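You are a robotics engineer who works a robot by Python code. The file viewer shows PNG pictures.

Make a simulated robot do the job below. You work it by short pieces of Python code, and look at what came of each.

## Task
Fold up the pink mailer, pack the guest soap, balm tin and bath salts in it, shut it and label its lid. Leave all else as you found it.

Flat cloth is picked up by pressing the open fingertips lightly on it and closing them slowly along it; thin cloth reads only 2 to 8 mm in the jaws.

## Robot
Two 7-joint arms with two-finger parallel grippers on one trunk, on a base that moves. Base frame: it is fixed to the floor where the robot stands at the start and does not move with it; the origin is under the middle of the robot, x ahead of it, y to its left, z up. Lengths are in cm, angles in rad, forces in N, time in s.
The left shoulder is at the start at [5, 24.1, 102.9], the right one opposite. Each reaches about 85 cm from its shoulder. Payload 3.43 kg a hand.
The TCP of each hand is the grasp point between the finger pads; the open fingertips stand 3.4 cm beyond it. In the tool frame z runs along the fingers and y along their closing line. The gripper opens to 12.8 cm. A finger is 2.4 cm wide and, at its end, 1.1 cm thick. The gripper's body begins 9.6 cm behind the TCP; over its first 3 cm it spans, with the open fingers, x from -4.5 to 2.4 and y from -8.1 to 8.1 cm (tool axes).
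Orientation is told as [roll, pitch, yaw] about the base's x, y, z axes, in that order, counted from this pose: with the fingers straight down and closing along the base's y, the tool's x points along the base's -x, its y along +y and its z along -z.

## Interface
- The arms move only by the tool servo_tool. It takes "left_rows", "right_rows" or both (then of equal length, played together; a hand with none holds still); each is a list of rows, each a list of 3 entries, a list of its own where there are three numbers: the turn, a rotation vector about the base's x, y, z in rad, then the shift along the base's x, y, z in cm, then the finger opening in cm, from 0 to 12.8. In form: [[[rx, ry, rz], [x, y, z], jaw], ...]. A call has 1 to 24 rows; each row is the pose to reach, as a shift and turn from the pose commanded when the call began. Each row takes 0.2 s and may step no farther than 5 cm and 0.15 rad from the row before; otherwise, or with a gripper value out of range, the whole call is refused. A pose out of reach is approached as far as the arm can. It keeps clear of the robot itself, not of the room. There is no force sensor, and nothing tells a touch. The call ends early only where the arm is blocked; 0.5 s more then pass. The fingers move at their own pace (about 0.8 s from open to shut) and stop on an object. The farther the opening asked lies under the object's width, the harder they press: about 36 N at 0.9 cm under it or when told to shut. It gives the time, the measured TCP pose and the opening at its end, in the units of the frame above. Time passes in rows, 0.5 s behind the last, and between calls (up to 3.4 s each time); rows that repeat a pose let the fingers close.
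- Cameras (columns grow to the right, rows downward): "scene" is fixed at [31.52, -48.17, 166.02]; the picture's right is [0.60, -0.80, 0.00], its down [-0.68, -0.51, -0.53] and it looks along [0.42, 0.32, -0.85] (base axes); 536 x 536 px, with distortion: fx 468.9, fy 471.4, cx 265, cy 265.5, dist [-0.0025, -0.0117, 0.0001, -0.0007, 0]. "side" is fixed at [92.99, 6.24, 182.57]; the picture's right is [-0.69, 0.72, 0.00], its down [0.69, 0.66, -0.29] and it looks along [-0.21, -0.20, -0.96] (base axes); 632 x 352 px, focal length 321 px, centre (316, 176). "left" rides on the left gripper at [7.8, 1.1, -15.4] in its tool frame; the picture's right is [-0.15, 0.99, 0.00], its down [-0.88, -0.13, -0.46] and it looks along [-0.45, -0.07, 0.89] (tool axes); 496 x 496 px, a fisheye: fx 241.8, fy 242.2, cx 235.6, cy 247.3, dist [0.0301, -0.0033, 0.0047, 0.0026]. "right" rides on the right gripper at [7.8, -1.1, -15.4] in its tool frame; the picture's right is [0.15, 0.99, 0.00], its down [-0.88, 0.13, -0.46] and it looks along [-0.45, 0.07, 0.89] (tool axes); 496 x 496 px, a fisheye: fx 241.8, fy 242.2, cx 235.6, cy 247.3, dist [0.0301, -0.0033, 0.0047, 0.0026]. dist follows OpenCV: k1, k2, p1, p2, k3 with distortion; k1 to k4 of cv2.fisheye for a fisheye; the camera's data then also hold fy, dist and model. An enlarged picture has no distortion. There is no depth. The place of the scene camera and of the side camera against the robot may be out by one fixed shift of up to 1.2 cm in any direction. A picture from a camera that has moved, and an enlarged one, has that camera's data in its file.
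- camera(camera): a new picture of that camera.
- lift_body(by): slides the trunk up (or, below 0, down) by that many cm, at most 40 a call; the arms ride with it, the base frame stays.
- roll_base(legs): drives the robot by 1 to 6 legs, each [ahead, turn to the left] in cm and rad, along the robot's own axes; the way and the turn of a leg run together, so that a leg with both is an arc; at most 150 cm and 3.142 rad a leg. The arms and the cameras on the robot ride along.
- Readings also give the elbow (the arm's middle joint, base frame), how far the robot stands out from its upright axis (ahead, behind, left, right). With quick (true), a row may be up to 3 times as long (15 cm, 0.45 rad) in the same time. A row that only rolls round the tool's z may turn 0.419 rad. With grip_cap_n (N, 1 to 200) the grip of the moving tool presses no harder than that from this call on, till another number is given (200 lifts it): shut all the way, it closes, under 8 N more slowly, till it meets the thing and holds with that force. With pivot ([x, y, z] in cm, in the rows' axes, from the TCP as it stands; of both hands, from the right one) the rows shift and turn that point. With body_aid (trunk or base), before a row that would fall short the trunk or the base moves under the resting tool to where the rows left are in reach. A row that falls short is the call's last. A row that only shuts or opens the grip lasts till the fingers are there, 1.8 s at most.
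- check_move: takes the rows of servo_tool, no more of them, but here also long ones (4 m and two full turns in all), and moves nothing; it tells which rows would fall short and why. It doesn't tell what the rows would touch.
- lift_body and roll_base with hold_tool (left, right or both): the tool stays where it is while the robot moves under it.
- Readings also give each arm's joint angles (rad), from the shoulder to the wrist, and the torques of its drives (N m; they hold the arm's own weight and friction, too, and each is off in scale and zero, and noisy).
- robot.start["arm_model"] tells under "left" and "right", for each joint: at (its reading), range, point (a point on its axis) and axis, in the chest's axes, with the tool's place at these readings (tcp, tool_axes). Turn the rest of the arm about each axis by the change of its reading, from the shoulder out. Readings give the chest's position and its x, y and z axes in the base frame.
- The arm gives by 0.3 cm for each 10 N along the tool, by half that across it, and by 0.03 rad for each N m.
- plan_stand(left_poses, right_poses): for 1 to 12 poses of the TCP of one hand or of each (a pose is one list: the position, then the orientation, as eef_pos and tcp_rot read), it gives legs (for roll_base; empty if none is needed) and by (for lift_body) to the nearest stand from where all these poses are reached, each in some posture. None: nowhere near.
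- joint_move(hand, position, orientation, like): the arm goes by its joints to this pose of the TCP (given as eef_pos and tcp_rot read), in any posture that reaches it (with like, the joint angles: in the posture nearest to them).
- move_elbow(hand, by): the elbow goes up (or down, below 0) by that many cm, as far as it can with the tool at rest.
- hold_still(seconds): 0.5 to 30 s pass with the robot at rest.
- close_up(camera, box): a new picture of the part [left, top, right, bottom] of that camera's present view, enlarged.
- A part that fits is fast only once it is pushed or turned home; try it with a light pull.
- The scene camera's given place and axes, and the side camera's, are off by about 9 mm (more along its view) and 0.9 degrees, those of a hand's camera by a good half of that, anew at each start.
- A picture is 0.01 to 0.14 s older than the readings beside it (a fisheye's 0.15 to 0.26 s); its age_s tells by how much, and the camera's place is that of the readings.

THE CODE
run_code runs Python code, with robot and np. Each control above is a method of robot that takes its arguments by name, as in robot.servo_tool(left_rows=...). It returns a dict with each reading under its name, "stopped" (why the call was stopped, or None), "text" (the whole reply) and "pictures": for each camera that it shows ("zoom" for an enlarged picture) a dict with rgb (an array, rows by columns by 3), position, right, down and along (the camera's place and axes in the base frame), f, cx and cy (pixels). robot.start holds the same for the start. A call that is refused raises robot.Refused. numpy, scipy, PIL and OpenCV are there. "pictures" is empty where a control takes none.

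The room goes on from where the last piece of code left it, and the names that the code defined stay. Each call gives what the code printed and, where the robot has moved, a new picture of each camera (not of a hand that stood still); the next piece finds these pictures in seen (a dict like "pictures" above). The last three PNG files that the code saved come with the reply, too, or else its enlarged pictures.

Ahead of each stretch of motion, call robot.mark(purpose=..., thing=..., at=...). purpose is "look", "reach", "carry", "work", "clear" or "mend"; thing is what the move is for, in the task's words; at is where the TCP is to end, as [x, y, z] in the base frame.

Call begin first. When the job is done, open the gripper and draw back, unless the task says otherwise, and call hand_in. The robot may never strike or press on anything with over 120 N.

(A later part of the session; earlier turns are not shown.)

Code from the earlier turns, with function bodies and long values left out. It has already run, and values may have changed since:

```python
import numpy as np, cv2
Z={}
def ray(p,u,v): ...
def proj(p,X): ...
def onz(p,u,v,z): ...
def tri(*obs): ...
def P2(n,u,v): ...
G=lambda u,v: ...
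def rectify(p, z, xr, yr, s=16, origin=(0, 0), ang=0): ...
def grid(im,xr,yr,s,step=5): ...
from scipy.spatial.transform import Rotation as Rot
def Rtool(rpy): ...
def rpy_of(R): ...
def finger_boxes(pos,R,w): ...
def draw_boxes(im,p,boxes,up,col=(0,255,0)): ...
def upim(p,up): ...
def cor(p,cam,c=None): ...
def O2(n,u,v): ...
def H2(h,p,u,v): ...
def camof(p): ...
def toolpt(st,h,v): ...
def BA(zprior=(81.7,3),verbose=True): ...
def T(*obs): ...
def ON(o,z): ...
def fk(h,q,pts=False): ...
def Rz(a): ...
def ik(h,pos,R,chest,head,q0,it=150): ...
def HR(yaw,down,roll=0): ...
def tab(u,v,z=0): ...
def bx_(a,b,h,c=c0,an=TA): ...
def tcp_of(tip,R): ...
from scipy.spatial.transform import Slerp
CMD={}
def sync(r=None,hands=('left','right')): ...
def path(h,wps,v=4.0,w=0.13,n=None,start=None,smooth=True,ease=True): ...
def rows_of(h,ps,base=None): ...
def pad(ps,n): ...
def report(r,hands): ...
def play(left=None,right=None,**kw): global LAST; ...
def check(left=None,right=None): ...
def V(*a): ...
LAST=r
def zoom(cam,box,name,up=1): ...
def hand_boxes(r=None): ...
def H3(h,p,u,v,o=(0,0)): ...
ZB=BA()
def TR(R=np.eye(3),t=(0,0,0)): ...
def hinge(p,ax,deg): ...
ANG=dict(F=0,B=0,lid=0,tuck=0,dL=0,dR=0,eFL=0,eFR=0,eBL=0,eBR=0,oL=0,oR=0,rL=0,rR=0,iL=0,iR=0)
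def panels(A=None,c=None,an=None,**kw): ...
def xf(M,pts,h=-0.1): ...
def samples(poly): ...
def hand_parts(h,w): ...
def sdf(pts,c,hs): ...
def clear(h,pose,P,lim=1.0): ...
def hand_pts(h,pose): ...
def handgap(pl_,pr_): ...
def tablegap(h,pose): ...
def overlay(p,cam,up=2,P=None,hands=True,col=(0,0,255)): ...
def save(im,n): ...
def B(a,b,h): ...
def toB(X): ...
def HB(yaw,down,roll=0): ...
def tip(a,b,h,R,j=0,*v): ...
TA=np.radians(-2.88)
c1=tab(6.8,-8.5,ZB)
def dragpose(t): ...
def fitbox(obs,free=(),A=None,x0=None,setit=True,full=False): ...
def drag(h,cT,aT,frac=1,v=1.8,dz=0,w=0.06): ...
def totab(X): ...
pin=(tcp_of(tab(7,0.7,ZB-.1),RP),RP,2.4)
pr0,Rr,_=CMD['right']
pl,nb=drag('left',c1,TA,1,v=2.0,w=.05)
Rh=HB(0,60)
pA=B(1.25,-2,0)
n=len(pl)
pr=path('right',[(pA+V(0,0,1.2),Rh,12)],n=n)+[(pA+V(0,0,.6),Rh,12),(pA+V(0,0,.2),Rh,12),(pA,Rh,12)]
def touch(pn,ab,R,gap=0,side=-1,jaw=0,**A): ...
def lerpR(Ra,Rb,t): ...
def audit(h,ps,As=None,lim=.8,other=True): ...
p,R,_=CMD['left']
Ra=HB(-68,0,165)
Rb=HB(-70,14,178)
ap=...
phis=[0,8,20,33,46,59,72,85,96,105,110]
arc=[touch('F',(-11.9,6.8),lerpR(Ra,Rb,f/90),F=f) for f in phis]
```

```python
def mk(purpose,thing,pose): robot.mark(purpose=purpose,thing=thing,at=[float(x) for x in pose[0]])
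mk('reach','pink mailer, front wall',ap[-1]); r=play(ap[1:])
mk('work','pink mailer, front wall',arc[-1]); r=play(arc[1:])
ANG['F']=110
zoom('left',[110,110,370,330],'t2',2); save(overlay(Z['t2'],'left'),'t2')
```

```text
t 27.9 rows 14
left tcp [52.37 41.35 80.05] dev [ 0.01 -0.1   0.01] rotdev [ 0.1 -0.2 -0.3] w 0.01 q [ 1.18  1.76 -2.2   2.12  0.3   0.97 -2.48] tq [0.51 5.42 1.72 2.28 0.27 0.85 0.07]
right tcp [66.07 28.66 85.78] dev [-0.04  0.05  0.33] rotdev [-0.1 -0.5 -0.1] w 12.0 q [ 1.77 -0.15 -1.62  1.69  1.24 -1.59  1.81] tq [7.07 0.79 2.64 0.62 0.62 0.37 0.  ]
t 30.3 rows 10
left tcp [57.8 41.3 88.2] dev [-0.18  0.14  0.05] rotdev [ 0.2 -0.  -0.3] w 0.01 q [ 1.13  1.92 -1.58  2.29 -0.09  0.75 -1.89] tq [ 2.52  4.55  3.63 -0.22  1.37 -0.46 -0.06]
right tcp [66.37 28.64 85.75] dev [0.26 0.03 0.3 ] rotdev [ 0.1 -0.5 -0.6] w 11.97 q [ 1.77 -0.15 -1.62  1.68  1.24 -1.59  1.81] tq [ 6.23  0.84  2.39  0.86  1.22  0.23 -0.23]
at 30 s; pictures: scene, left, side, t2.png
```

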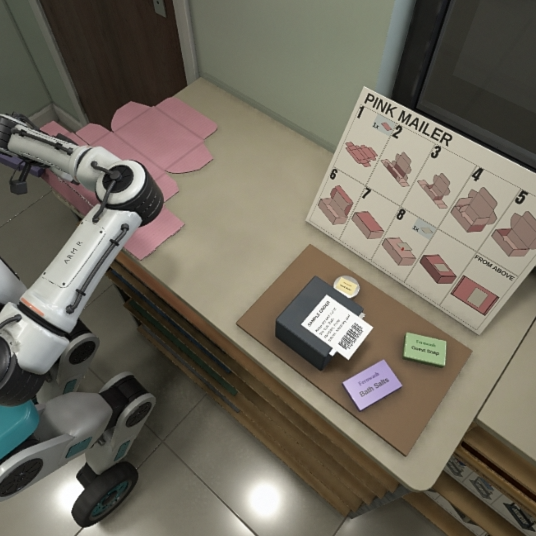

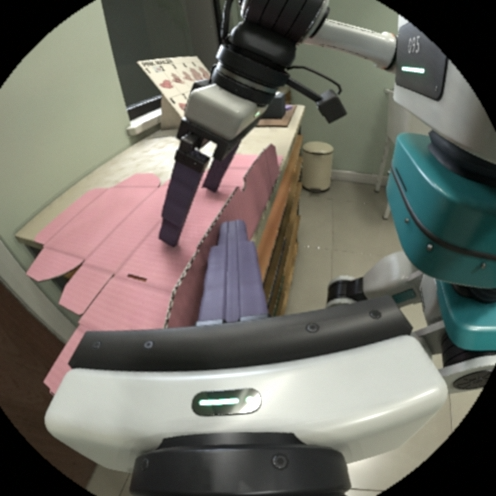

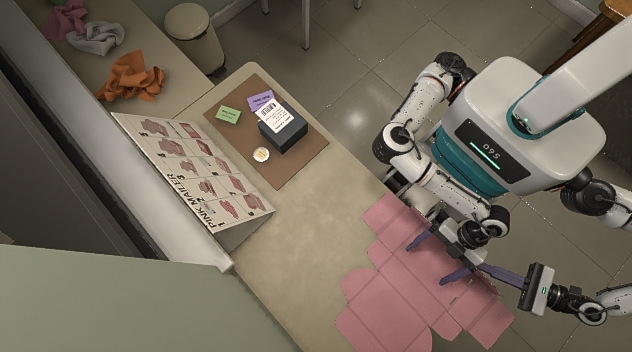

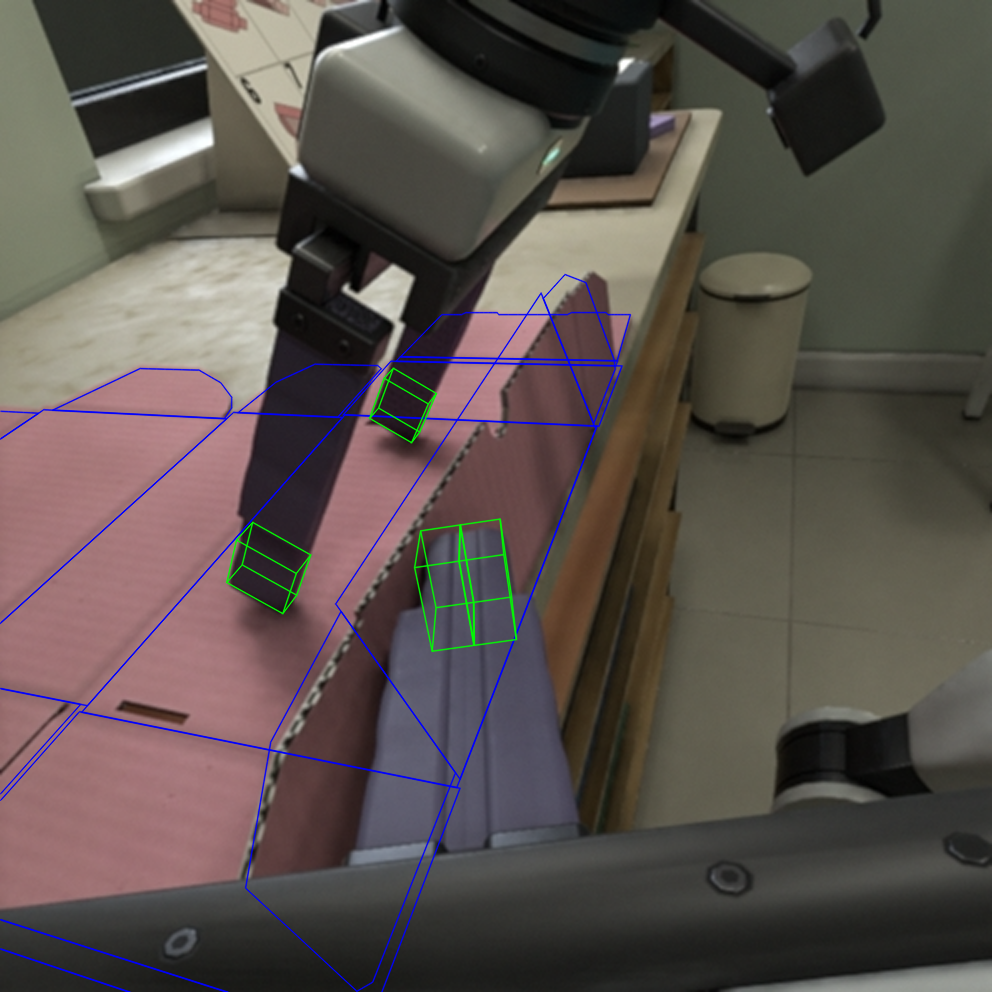

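```python
zoom('side',[330,180,550,352],'w',2)
obsF=[('F',(-13.8,10.5,-.1),O2('t2',357,612)),('F',(-13.8,1.0,-.1),O2('t2',484,425)),('F',(-13.8,-1.0,-.1),O2('t2',505,392)),('F',(-13.8,-10.5,-.1),O2('t2',569,295)),
 ('base',(5,10.15),O2('t2',120,707)),('base',(2.2,10.15),O2('t2',187,716)),('dR',(24.35,-15.75),O2('t2',140,369))]
fitbox(obsF,['F'])
save(overlay(Z['w'],'side'),'o1')
```

```text
box [65.37 31.39 82.28] yaw -3.61  {'F': np.float64(97.7)} res [0.02 0.22 0.1  0.25 0.1  0.28 0.17]
at 30 s; pictures: w.png, o1.png
```

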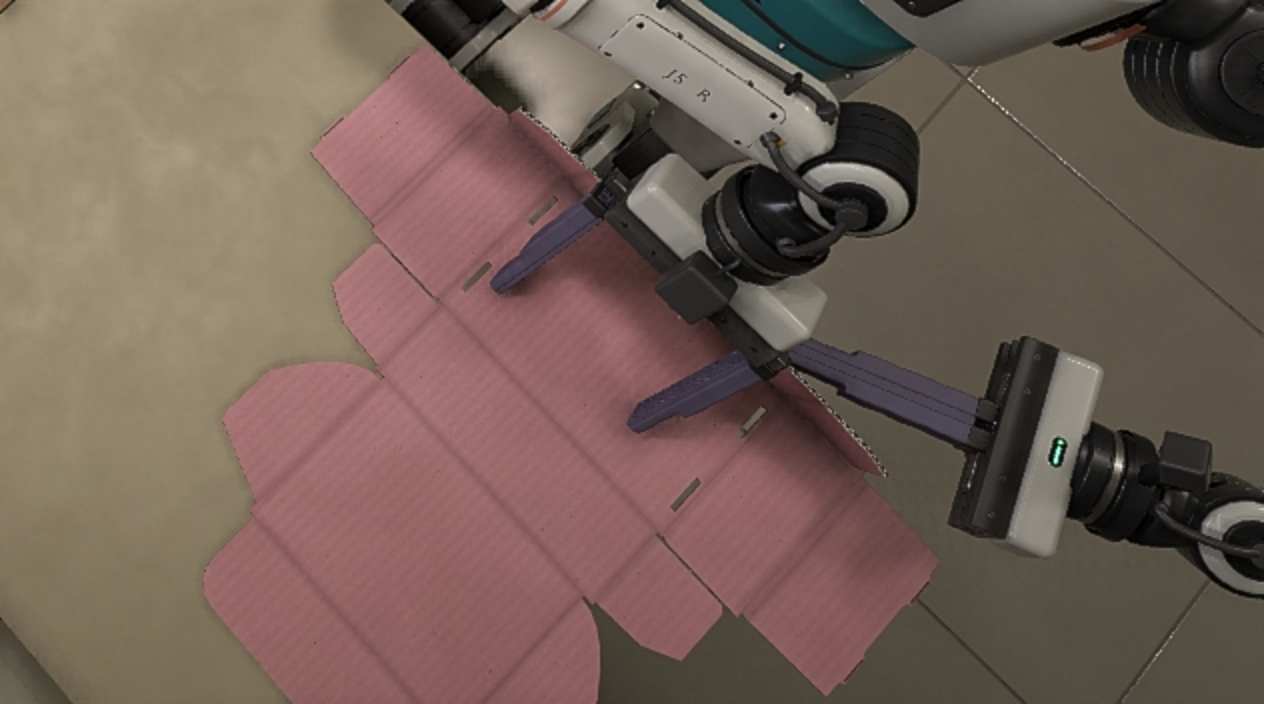

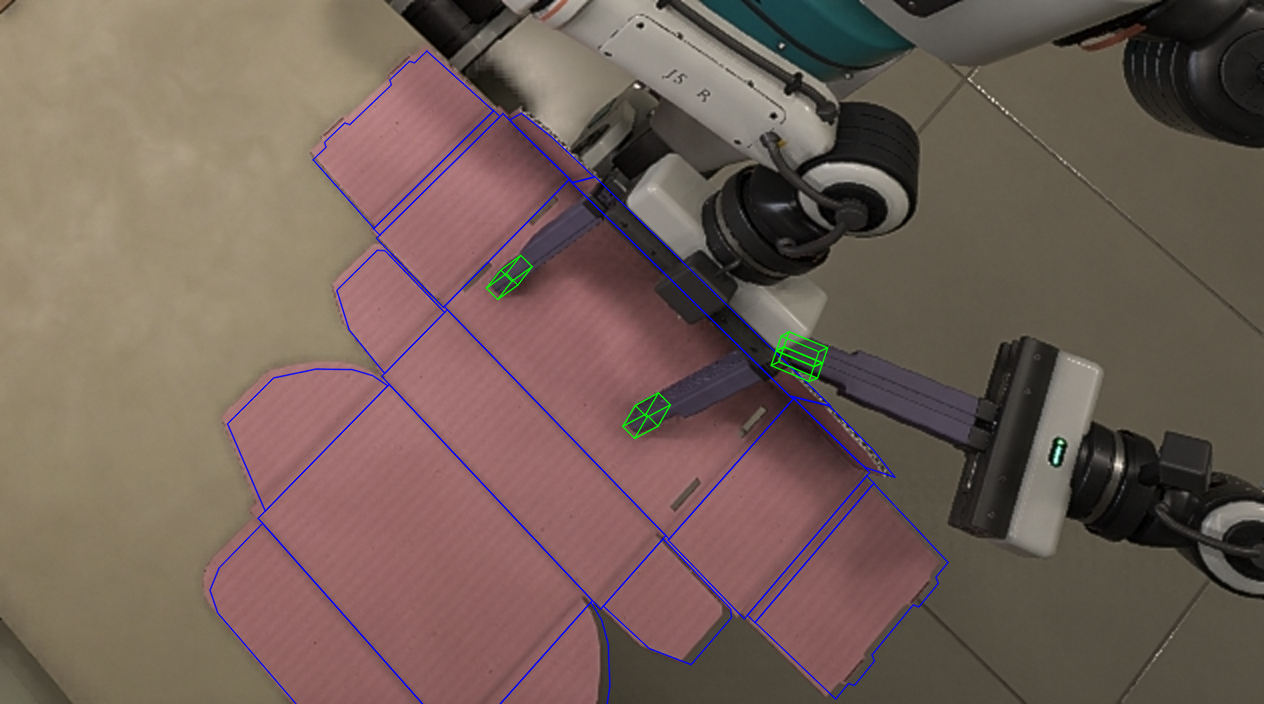

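```python
p,R,_=CMD['left']; t0=toB(p+3.4*R[:,2]); print(t0)
pl=[tip(t0[0]+.6,t0[1],t0[2]-.1,R),tip(t0[0]+1.2,t0[1],t0[2]-.3,R)]
mk('work','pink mailer, front wall',pl[-1]); r=play(pl)
zoom('left',[110,110,370,330],'t1',2)
pl=path('left',[tip(-8.2,7.2,5.4,R),tip(-11.3,9,6.3,R)],v=1.8)
mk('clear','pink mailer, front wall',pl[-1]); r=play(pl)
zoom('left',[110,110,370,330],'t2',2)
```

```text
[-6.8   6.21  5.05]
t 31.0 rows 2
left tcp [58.86 41.2  87.94] dev [-0.32  0.12  0.09] rotdev [-0.1 -0.1 -0.3] w 0.01 q [ 1.13  1.88 -1.57  2.25 -0.09  0.74 -1.88] tq [ 2.42  4.08  3.78 -0.26  1.12 -0.73 -0.09]
right tcp [66.41 28.6  85.75] dev [ 0.3  -0.01  0.3 ] rotdev [ 0.1 -0.5 -0.6] w 11.97 q [ 1.77 -0.15 -1.62  1.68  1.24 -1.59  1.81] tq [ 6.1   0.17  2.29  1.36  1.4   0.36 -0.24]
t 32.6 rows 4
left tcp [53.41 44.21 89.43] dev [-0.26 -0.02  0.02] rotdev [-0.1 -0.2  0.2] w 0.01 q [ 1.12  2.12 -1.62  2.32 -0.07  0.91 -1.96] tq [-0.61  4.87  2.33 -0.36  0.68 -0.1  -0.01]
right tcp [66.4  28.6  85.74] dev [ 0.29 -0.01  0.29] rotdev [ 0.  -0.5 -0.4] w 11.97 q [ 1.77 -0.15 -1.62  1.68  1.24 -1.59  1.8 ] tq [ 6.37  0.11  2.25  1.17  1.35  0.17 -0.23]
at 33 s; pictures: scene, left, side, t1.png, t2.png
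```

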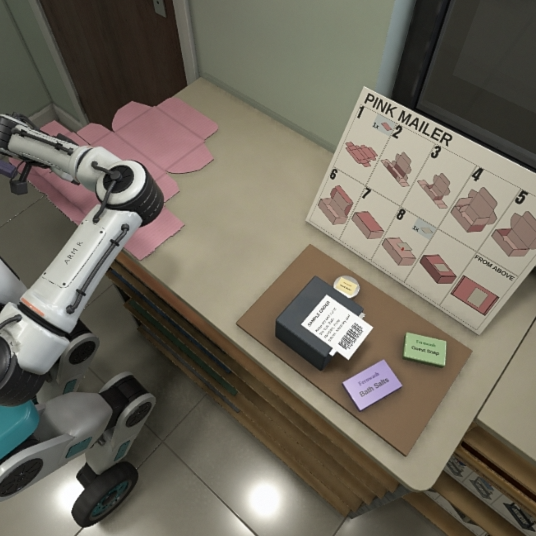

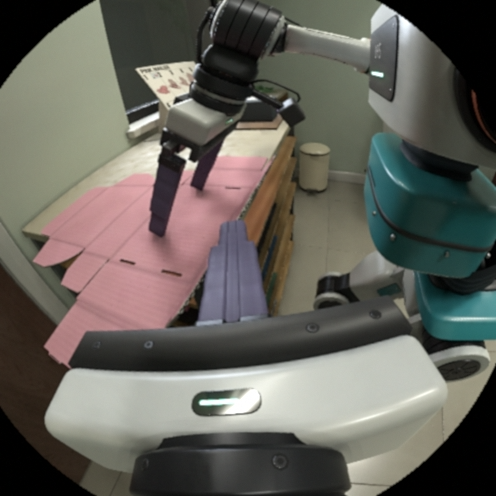

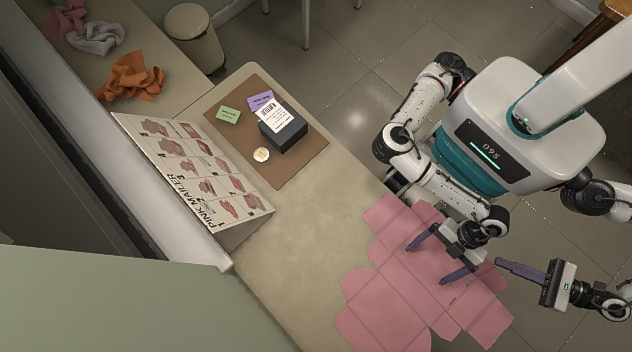

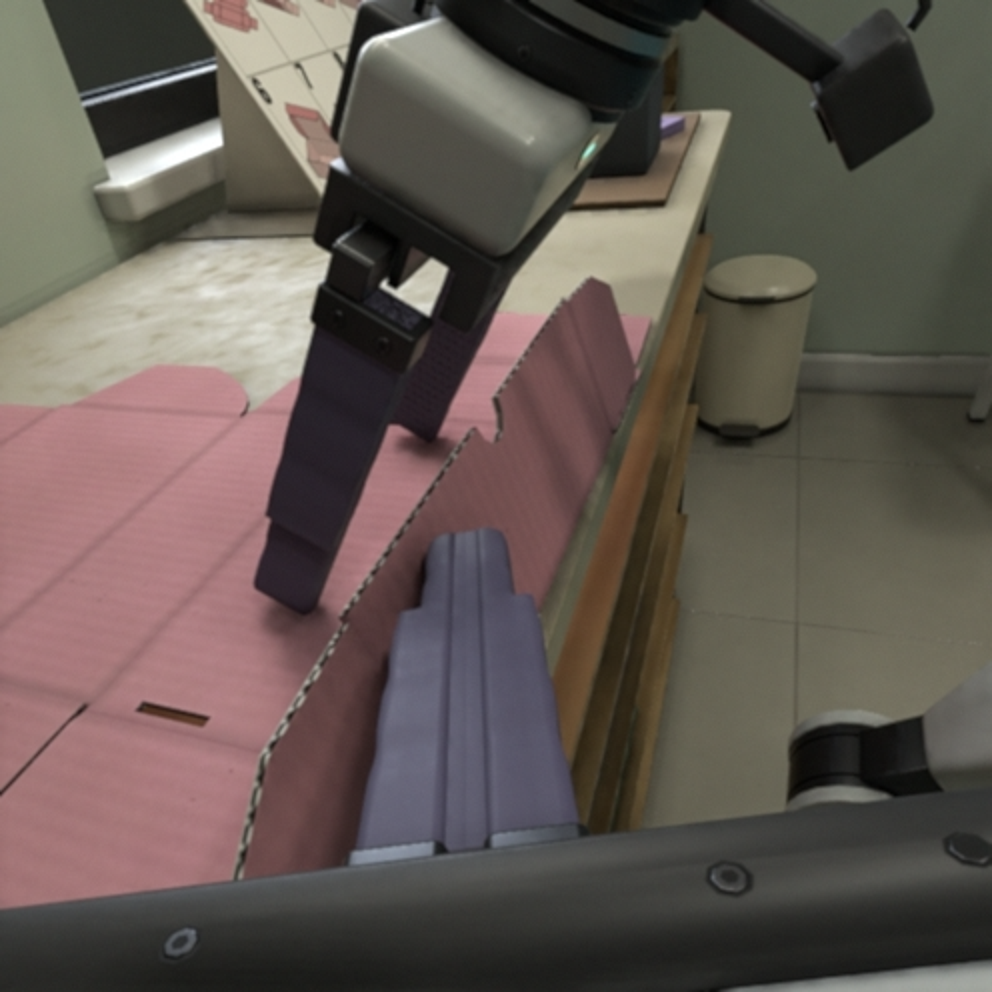

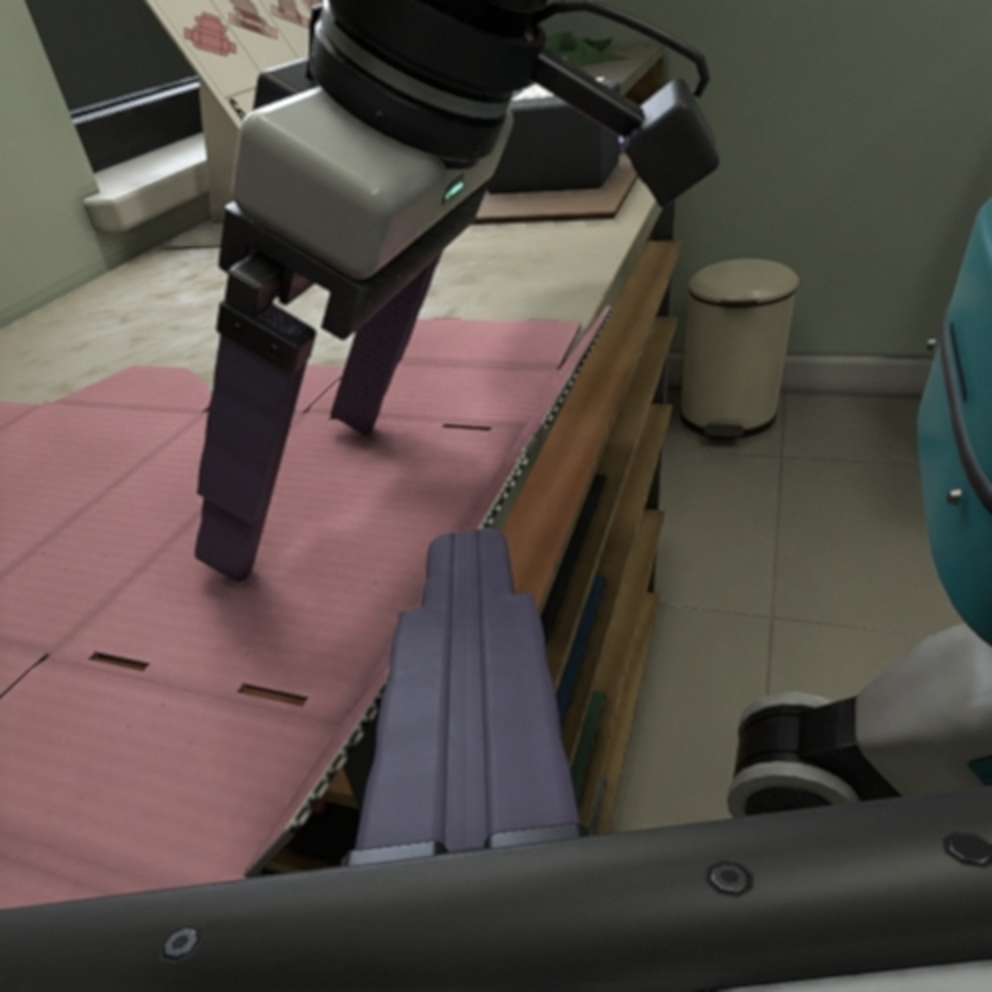

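```python
zoom('side',[370,190,550,330],'w',2); zoom('right',[100,0,496,260],'t3',2)
BOX=[V(65.45,31.0,ZB),np.radians(-3.4)]
fitbox([('F',(-13.8,10.5,-.1),O2('t1',341,617)),('F',(-13.8,1.0,-.1),O2('t1',472,429)),('F',(-13.8,-1.0,-.1),O2('t1',497,396)),('F',(-13.8,-10.5,-.1),O2('t1',564,299)),
 ('base',(5,10.15),O2('t1',140,707)),('base',(2.2,10.15),O2('t1',208,720)),('dR',(24.35,-15.75),O2('t1',160,366))],['F'],setit=False)
im=overlay(Z['t2'],'left',P=panels(F=60)); save(im,'o2')
```

```text
box [65.42 31.2  82.28] yaw -4.58  {'F': np.float64(110.0)} res [0.03 0.16 0.12 0.14 0.08 0.17 0.14]
at 33 s; pictures: w.png, t3.png, o2.png
```

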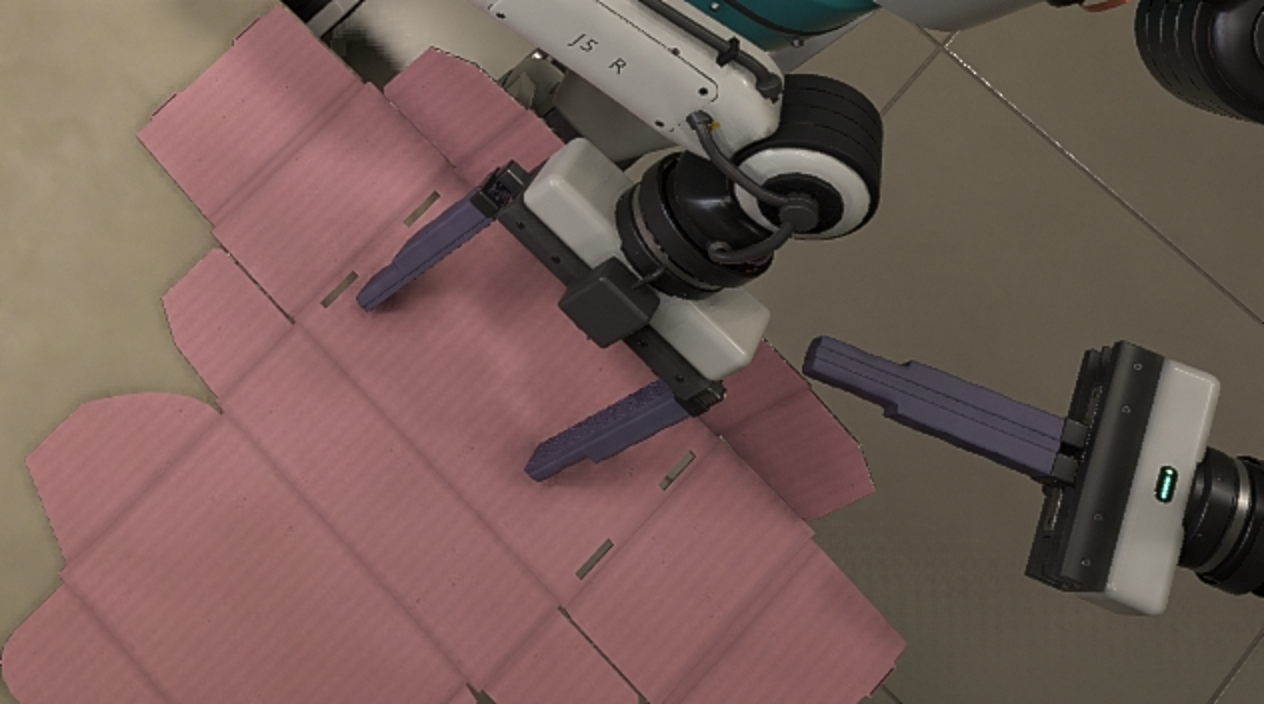

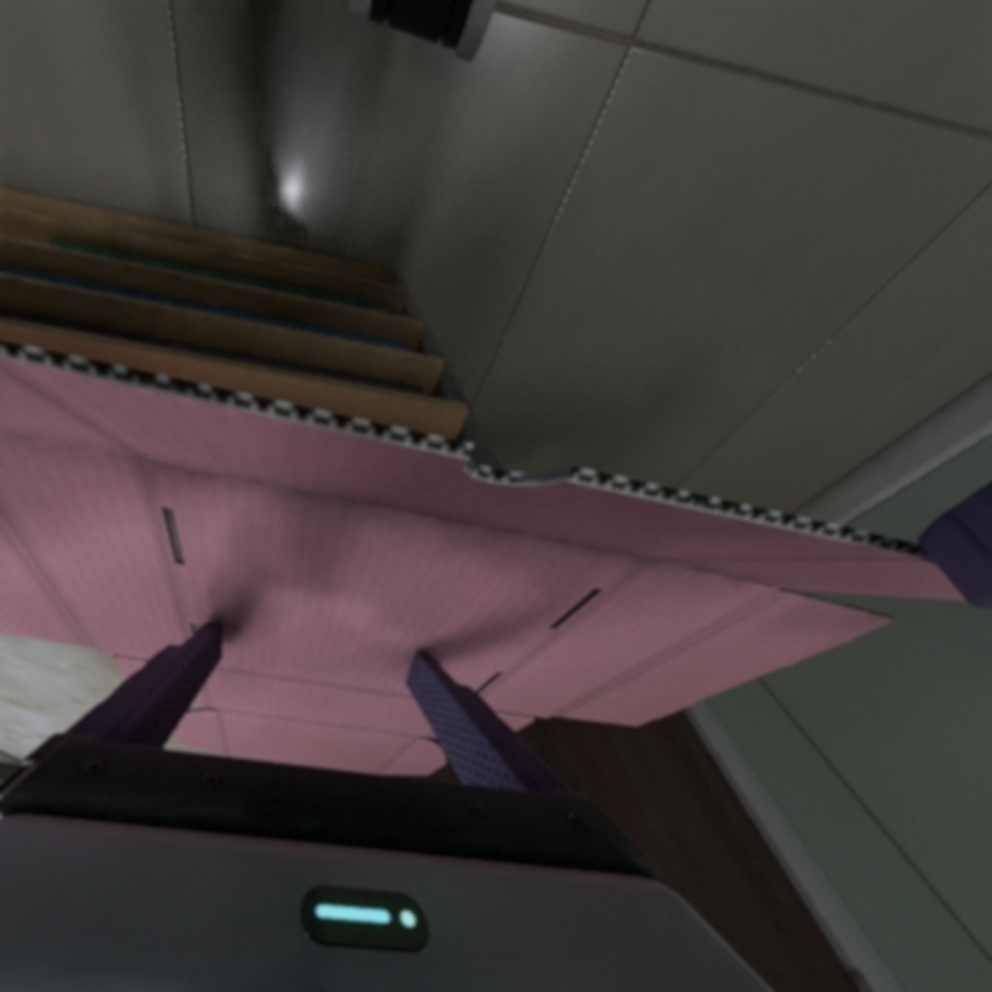

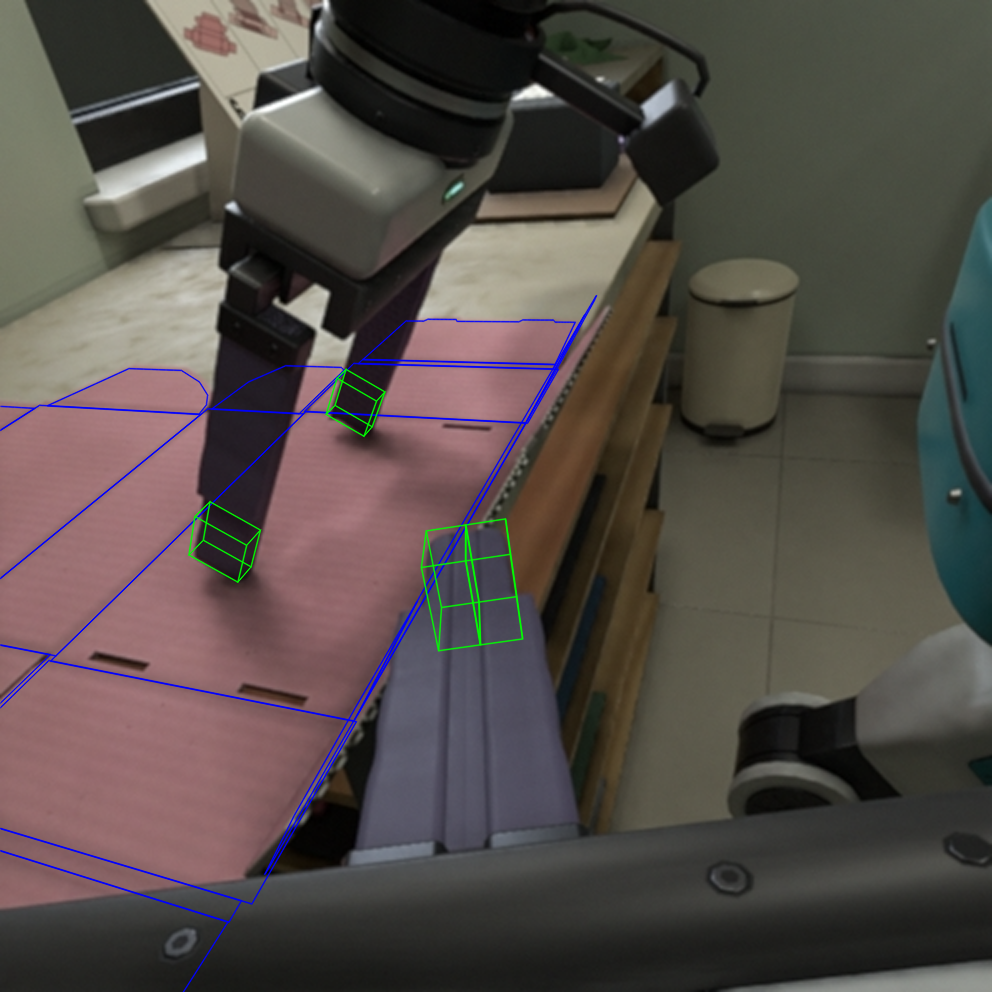

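```python
fitbox([('eFL',(-11.9,17),O2('w',875,491)),('eFR',(-11.9,-17),O2('w',431,47)),('F',(-13.8,1.0),O2('t3',574,480)),('F',(-13.8,-1.0),O2('t3',468,456)),
 ('iR',(6.3,-25.05),O2('w',137,134)),('oL',(-7,17.65),O2('w',815,535)),('dR',(24.35,-15.75),O2('w',25,462)),('eBR',(11.9,-17),O2('w',161,298)),('base',(3.6,10.15),O2('w',595,559)),('base',(-3.6,10.15),O2('t2',273,695)),('base',(3.6,10.15),O2('t2',119,661))],['F'])
def meas(h): return (np.array(LAST[h+'_eef_pos']),Rtool(LAST[h+'_tcp_rot']),LAST[h+'_width'])
print(clear('left',meas('left'),panels(),1.5))
zoom('right',[380,130,496,230],'t3',1)
```

```text
box [65.55 31.06 82.28] yaw -4.66  {'F': np.float64(53.4)} res [0.11 0.14 0.28 0.05 0.18 0.1  0.21 0.15 0.08 0.17 0.11]
[(-0.09, 'tip-', 'F'), (0.35, 'tip-', 'eFL'), (0.9, 'tip+', 'F'), (1.34, 'fing-', 'eFL'), (1.45, 'tip+', 'eFL')]
at 33 s; pictures: t3.png
```

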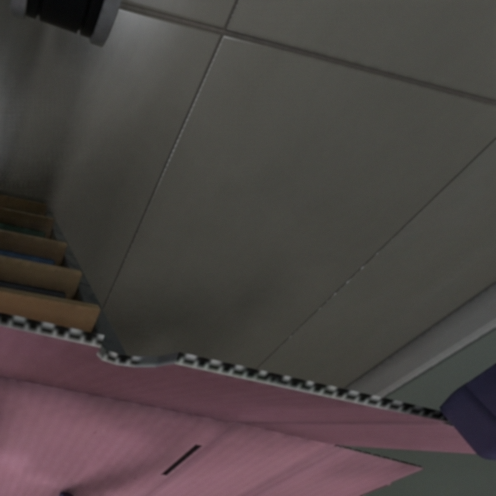

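```python
Rc=HB(-70,14,178); Rd=HB(-76,27,180)
p,R,_=CMD['left']
ap=path('left',[tip(-13.6,8.2,5.9,Rc),tip(-13.2,7,3.6,Rc)],v=2.2,ease=False)
phis=[52,68,84,100,114,126,135,141]
arc=[touch('F',(-11.7,6.3),lerpR(Rc,Rd,(f-60)/75),-.35,F=f) for f in phis]
audit('left',ap+arc,[{}]*len(ap)+[dict(F=f) for f in phis],lim=.5)
print(clear('right',meas('right'),panels(F=141),1.5),clear('right',meas('right'),panels(F=150),1.5))
CH=lambda:(np.array(LAST['chest position']),np.arctan2(LAST['chest axes'][0][1],LAST['chest axes'][0][0]))
def ikpath(h,ps,step=1):
    q=np.array(LAST[h+'_joint angles']); ch,hd=CH(); out=[]
    for p in ps[::step]:
        q,e,P,mg=ik(h,p[0],p[1],ch,hd,q,it=40); out.append((round(e,1),round(mg,2)))
    print(h,'ik err,margin',[(float(a),b) for a,b in out],'last q',q,'elbow',P[3].round(0))
ikpath('left',ap+arc)
```

```text
0 [-13.4   8.4   6. ] []  
1 [-13.5   7.7   5.3] []  
2 [-13.2   7.    3.6] []  
3 [-10.9   6.3   2.9] [(-0.31, 'fing-', 'F'), (-0.31, 'fing-', 'eFL'), (-0.2, 'tip-', 'F'), (0.42, 'tip+', 'F')]  
4 [-9.8  6.3  3.9] [(-0.22, 'tip-', 'F'), (-0.06, 'fing-', 'F'), (0.01, 'fing-', 'eFL')]  
5 [-8.4  6.3  4.6] [(-0.24, 'tip-', 'F'), (0.09, 'fing-', 'F'), (0.31, 'fing-', 'eFL')]  (4.2, 'tip-', 'mount+')
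6 [-6.9  6.3  4.8] [(-0.28, 'tip-', 'F'), (0.33, 'fing-', 'F'), (0.33, 'fing-', 'eFL')]  (3.0, 'tip-', 'fing+')
7 [-5.9  6.3  4.7] [(-0.22, 'tip-', 'F')]  (2.2, 'tip-', 'fing+')
8 [-5.   6.3  4.4] [(-0.2, 'tip-', 'F')]  (1.6, 'tip-', 'fing+')
9 [-4.3  6.3  4.1] [(-0.18, 'tip-', 'F'), (0.39, 'tip+', 'F')]  (1.3, 'tip-', 'fing+')
10 [-3.9  6.3  3.8] [(-0.26, 'tip-', 'F'), (0.3, 'tip+', 'F')]  (1.1, 'tip-', 'fing+')
[(-0.05, 'tip-', 'base'), (0.03, 'tip+', 'base'), (0.28, 'fing+', 'F'), (0.56, 'fing-', 'F'), (0.93, 'fing-', 'eFR'), (1.26, 'tip-', 'oR')] [(-0.05, 'tip-', 'base'), (0.03, 'tip+', 'base'), (0.21, 'fing+', 'F'), (0.48, 'fing-', 'F'), (0.6, 'tip+', 'F'), (0.87, 'fing-', 'eFR'), (0.9, 'tip-', 'F'), (1.26, 'tip-', 'oR'), (1.48, 'tip-', 'eFR')]
left ik err,margin [(0.0, 0.17), (0.0, 0.16), (0.0, 0.17), (0.0, 0.2), (0.0, 0.21), (0.0, 0.23), (0.0, 0.27), (0.0, 0.3), (0.0, 0.33), (0.0, 0.35), (0.0, 0.37)] last q [ 0.91  1.72 -1.13  2.15 -0.47  0.84 -1.46] elbow [ 32.  75. 105.]
at 33 s; pictures: none, as the robot has not moved
```

```python
def about(pose,pt,R2):
    p,R,j=pose; X=p+R@np.array(pt); return (X-R2@np.array(pt),R2,j)
p,R,j=CMD['right']
pr=[about(CMD['right'],(1.15,0,3.4),R@Rot.from_rotvec([0,np.radians(d),0]).as_matrix()) for d in (1.5,4,7,9,10)]
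print([np.degrees(np.arcsin(-x[1][2,2])).round(1) for x in pr],pr[-1][0]-p)
```

```text
[np.float64(61.5), np.float64(64.0), np.float64(67.0), np.float64(69.0), np.float64(70.0)] [ 0.62 -0.03  0.07]
at 33 s; pictures: none, as the robot has not moved
```

```python
mk('work','pink mailer, front wall',arc[-1])
r=play(ap+arc,pr)
zoom('left',[110,110,370,330],'t1',2); save(overlay(Z['t1'],'left',P=panels(F=141)),'t1')
```

```text
t 35.0 rows 11
left tcp [61.72 40.62 87.72] dev [ 0.   -0.02  0.12] rotdev [ 0.2  0.3 -0.7] w 0.01 q [ 1.03  1.71 -1.23  2.14 -0.5   0.87 -1.43] tq [ 3.53  5.96  4.37 -2.4   0.71 -1.89 -0.09]
right tcp [66.93 28.57 85.95] dev [ 0.2  -0.01  0.43] rotdev [ 0.1 -0.7 -0.4] w 11.97 q [ 1.73 -0.13 -1.56  1.55  1.37 -1.59  1.64] tq [ 6.39  0.02  2.3   1.69  1.5   0.1  -0.16]
at 35 s; pictures: scene, right, left, side, t1.png
```

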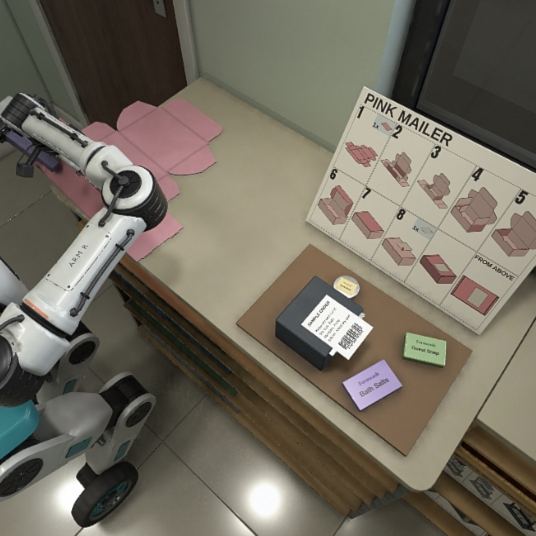

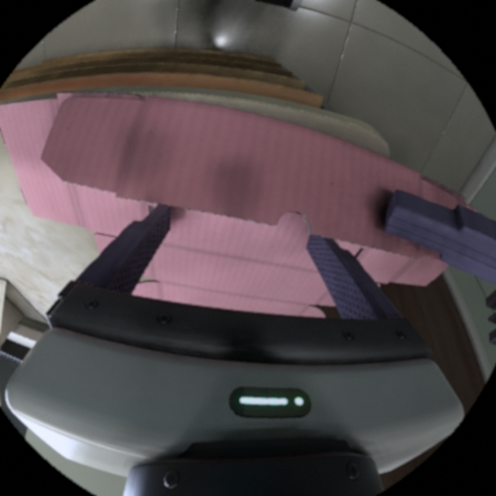

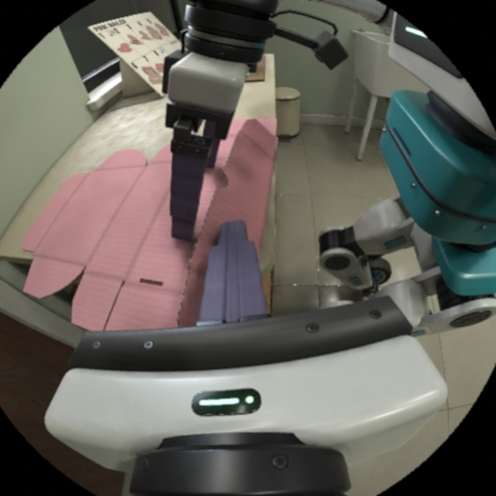

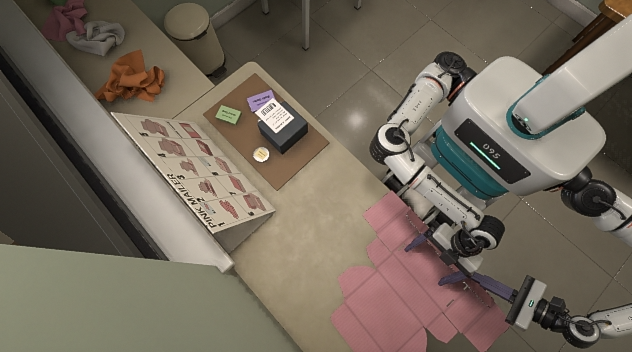

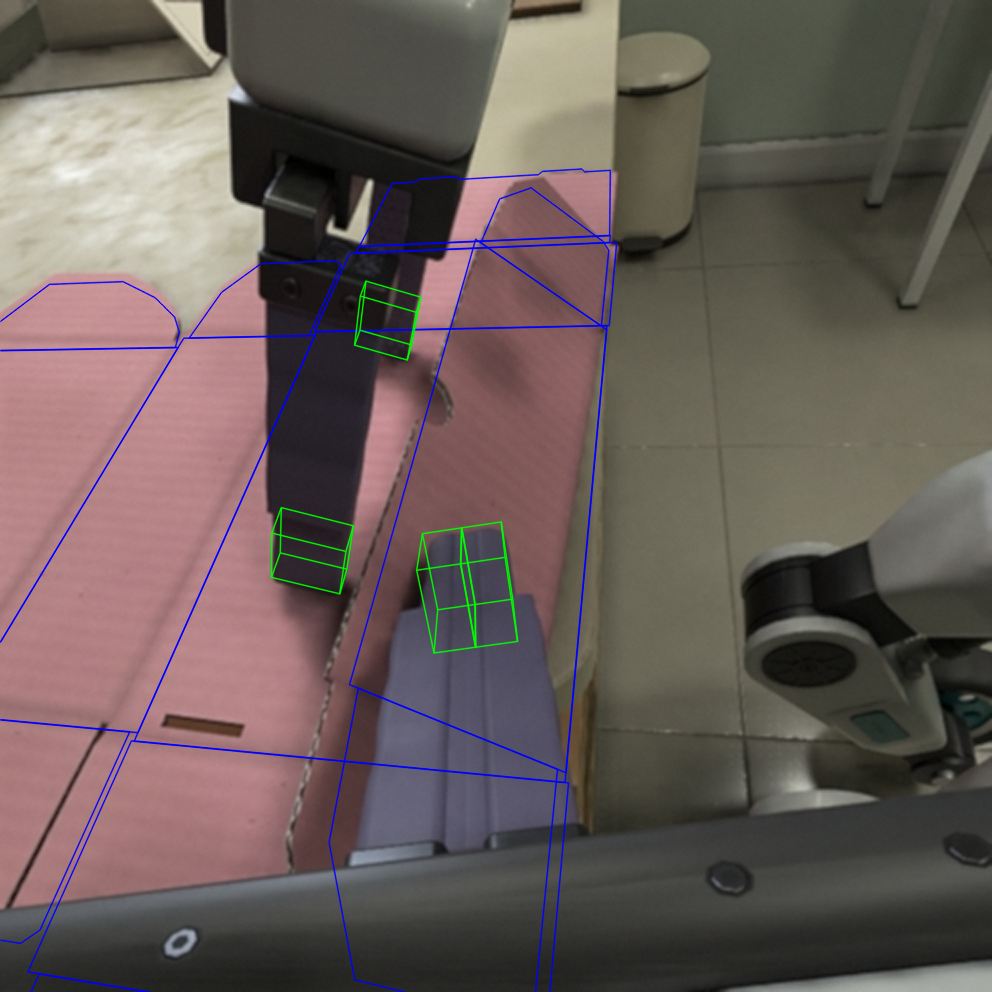

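```python
zoom('side',[330,180,550,352],'w',2)
ANG['F']=135
fitbox([('F',(-13.8,10.5,-.1),O2('t1',327,679)),('F',(-13.8,1.0,-.1),O2('t1',418,421)),('F',(-13.8,-1.0,-.1),O2('t1',433,375)),('eFR',(-11.9,-17,-.1),O2('t1',542,178)),
 ('base',(3.6,10.15),O2('t1',203,726)),('dR',(24.35,-15.75),O2('t1',56,274)),('iR',(-6.3,-25.05),O2('t1',617,172))],['F'])
```

```text
box [66.15 31.21 82.28] yaw -7.01  {'F': np.float64(132.3)} res [0.03 0.11 0.07 0.03 0.07 0.02 0.03]
at 35 s; pictures: w.png
```

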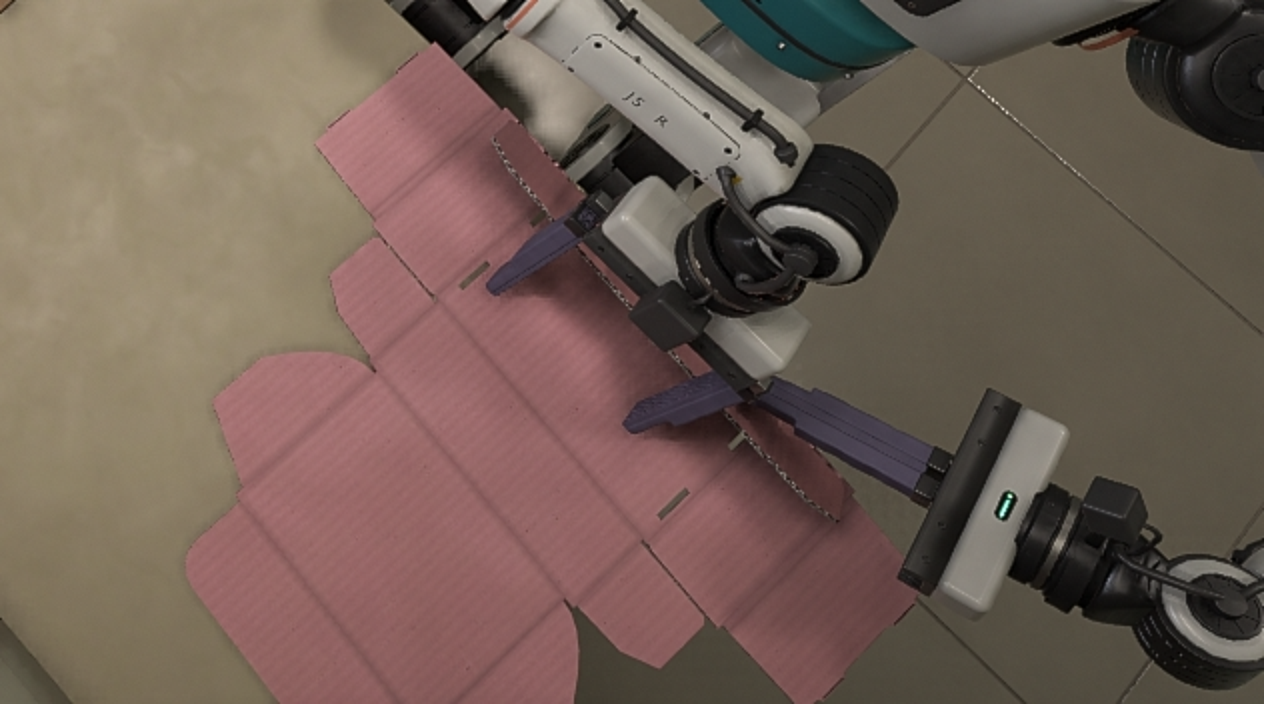

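```python
LOAD=dict(LAST)
pl=[touch('F',(-11.7,6.6),lerpR(Rc,Rd,(f-60)/75),-.2,F=f) for f in (124,108,90,72,58,50)]
mk('clear','pink mailer, front wall',pl[-1]); r=play(pl)
zoom('left',[110,110,370,330],'t1',2); save(overlay(Z['t1'],'left',P=panels(F=75)),'t1')
def force(h,r1,r0):
    q=np.array(r1[h+'_joint angles']); x,Rt,P,A=fk(h,q,True); x=x+3.4*Rt[:,2]
    J=np.cross(A,(x-P)/100); d=np.array(r1[h+'_joint torques'])-np.array(r0[h+'_joint torques']); W=np.array([1,1,1.5,1.5,4,4,4.])
    return Rz(CH()[1])@np.linalg.lstsq(J*W[:,None],d*W,rcond=None)[0]
print('force',force('left',LOAD,LAST))
```

```text
t 36.6 rows 6
left tcp [55.06 42.25 85.68] dev [-0.02 -0.04 -0.08] rotdev [-0.1 -0.3  0.1] w 0.01 q [ 1.07  1.96 -1.67  2.27 -0.05  0.83 -2.07] tq [0.25 6.19 3.06 0.86 0.59 0.45 0.07]
right tcp [66.92 28.57 85.95] dev [ 0.19 -0.01  0.43] rotdev [ 0.  -0.6 -0.4] w 11.97 q [ 1.73 -0.13 -1.56  1.55  1.37 -1.59  1.64] tq [ 6.57 -0.54  2.08  1.12  1.32  0.04 -0.16]
force [ 8.88 -0.72  1.13]
at 37 s; pictures: scene, left, side, t1.png
```

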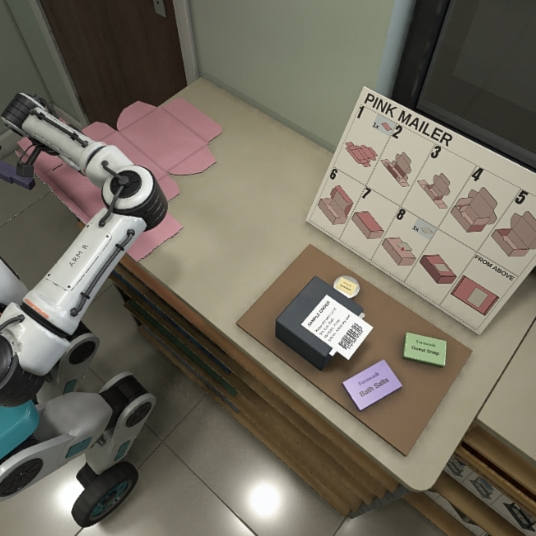

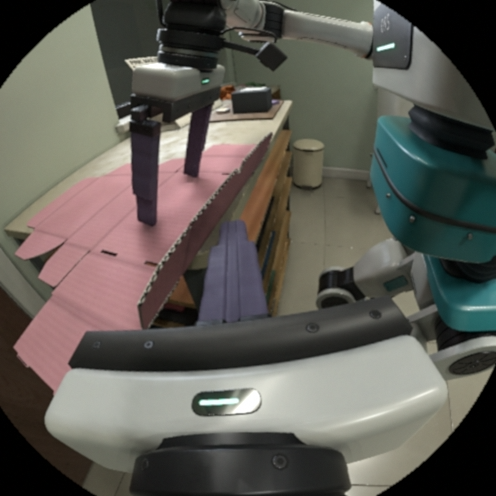

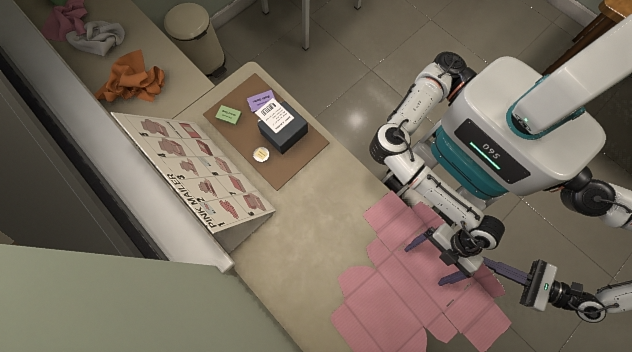

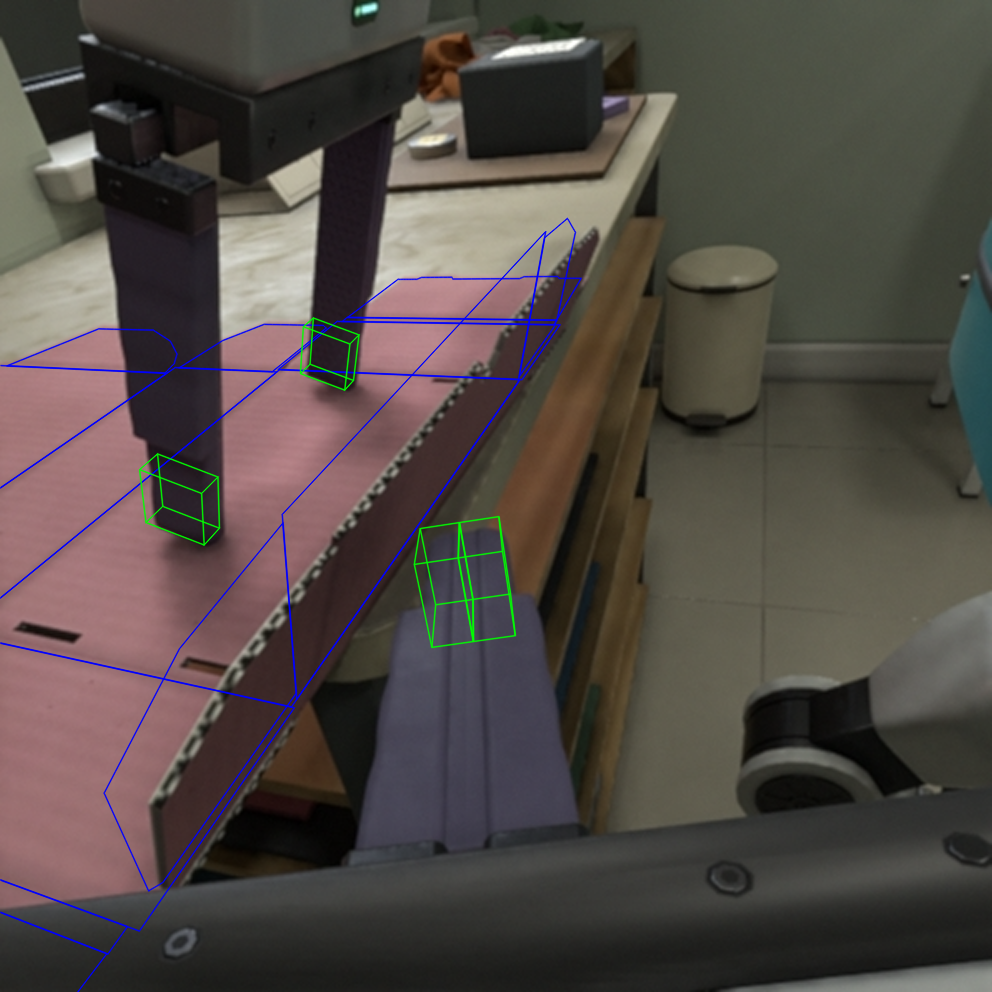

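```python
ANG['F']=65
fitbox([('F',(-13.8,10.5,-.1),O2('t1',337,541)),('eFL',(-11.9,17,-.1),O2('t1',155,803)),('eFR',(-11.9,-17,-.1),O2('t1',596,229)),
 ('base',(3.6,10.15),O2('t1',48,632)),('dR',(24.35,-15.75),O2('t1',99,328)),('iR',(6.3,-25.05),O2('t1',397,279))],['F'])
print(clear('left',meas('left'),panels(),1.5)); print(totab(B(15,9.75,0)),totab(B(-6.9,-10.8,0)),toB(LAST['right_eef_pos']))
```

```text
box [65.91 31.18 82.28] yaw -6.71  {'F': np.float64(66.1)} res [0.24 0.13 0.34 0.09 0.05 0.17]
[(0.92, 'tip-', 'F'), (1.27, 'fing-', 'F'), (1.27, 'fing-', 'eFL')]
[23.33  0.78 82.28] [  0.11 -18.26  82.28] [ 1.31 -2.47  3.67]
at 37 s; pictures: none, as the robot has not moved
```

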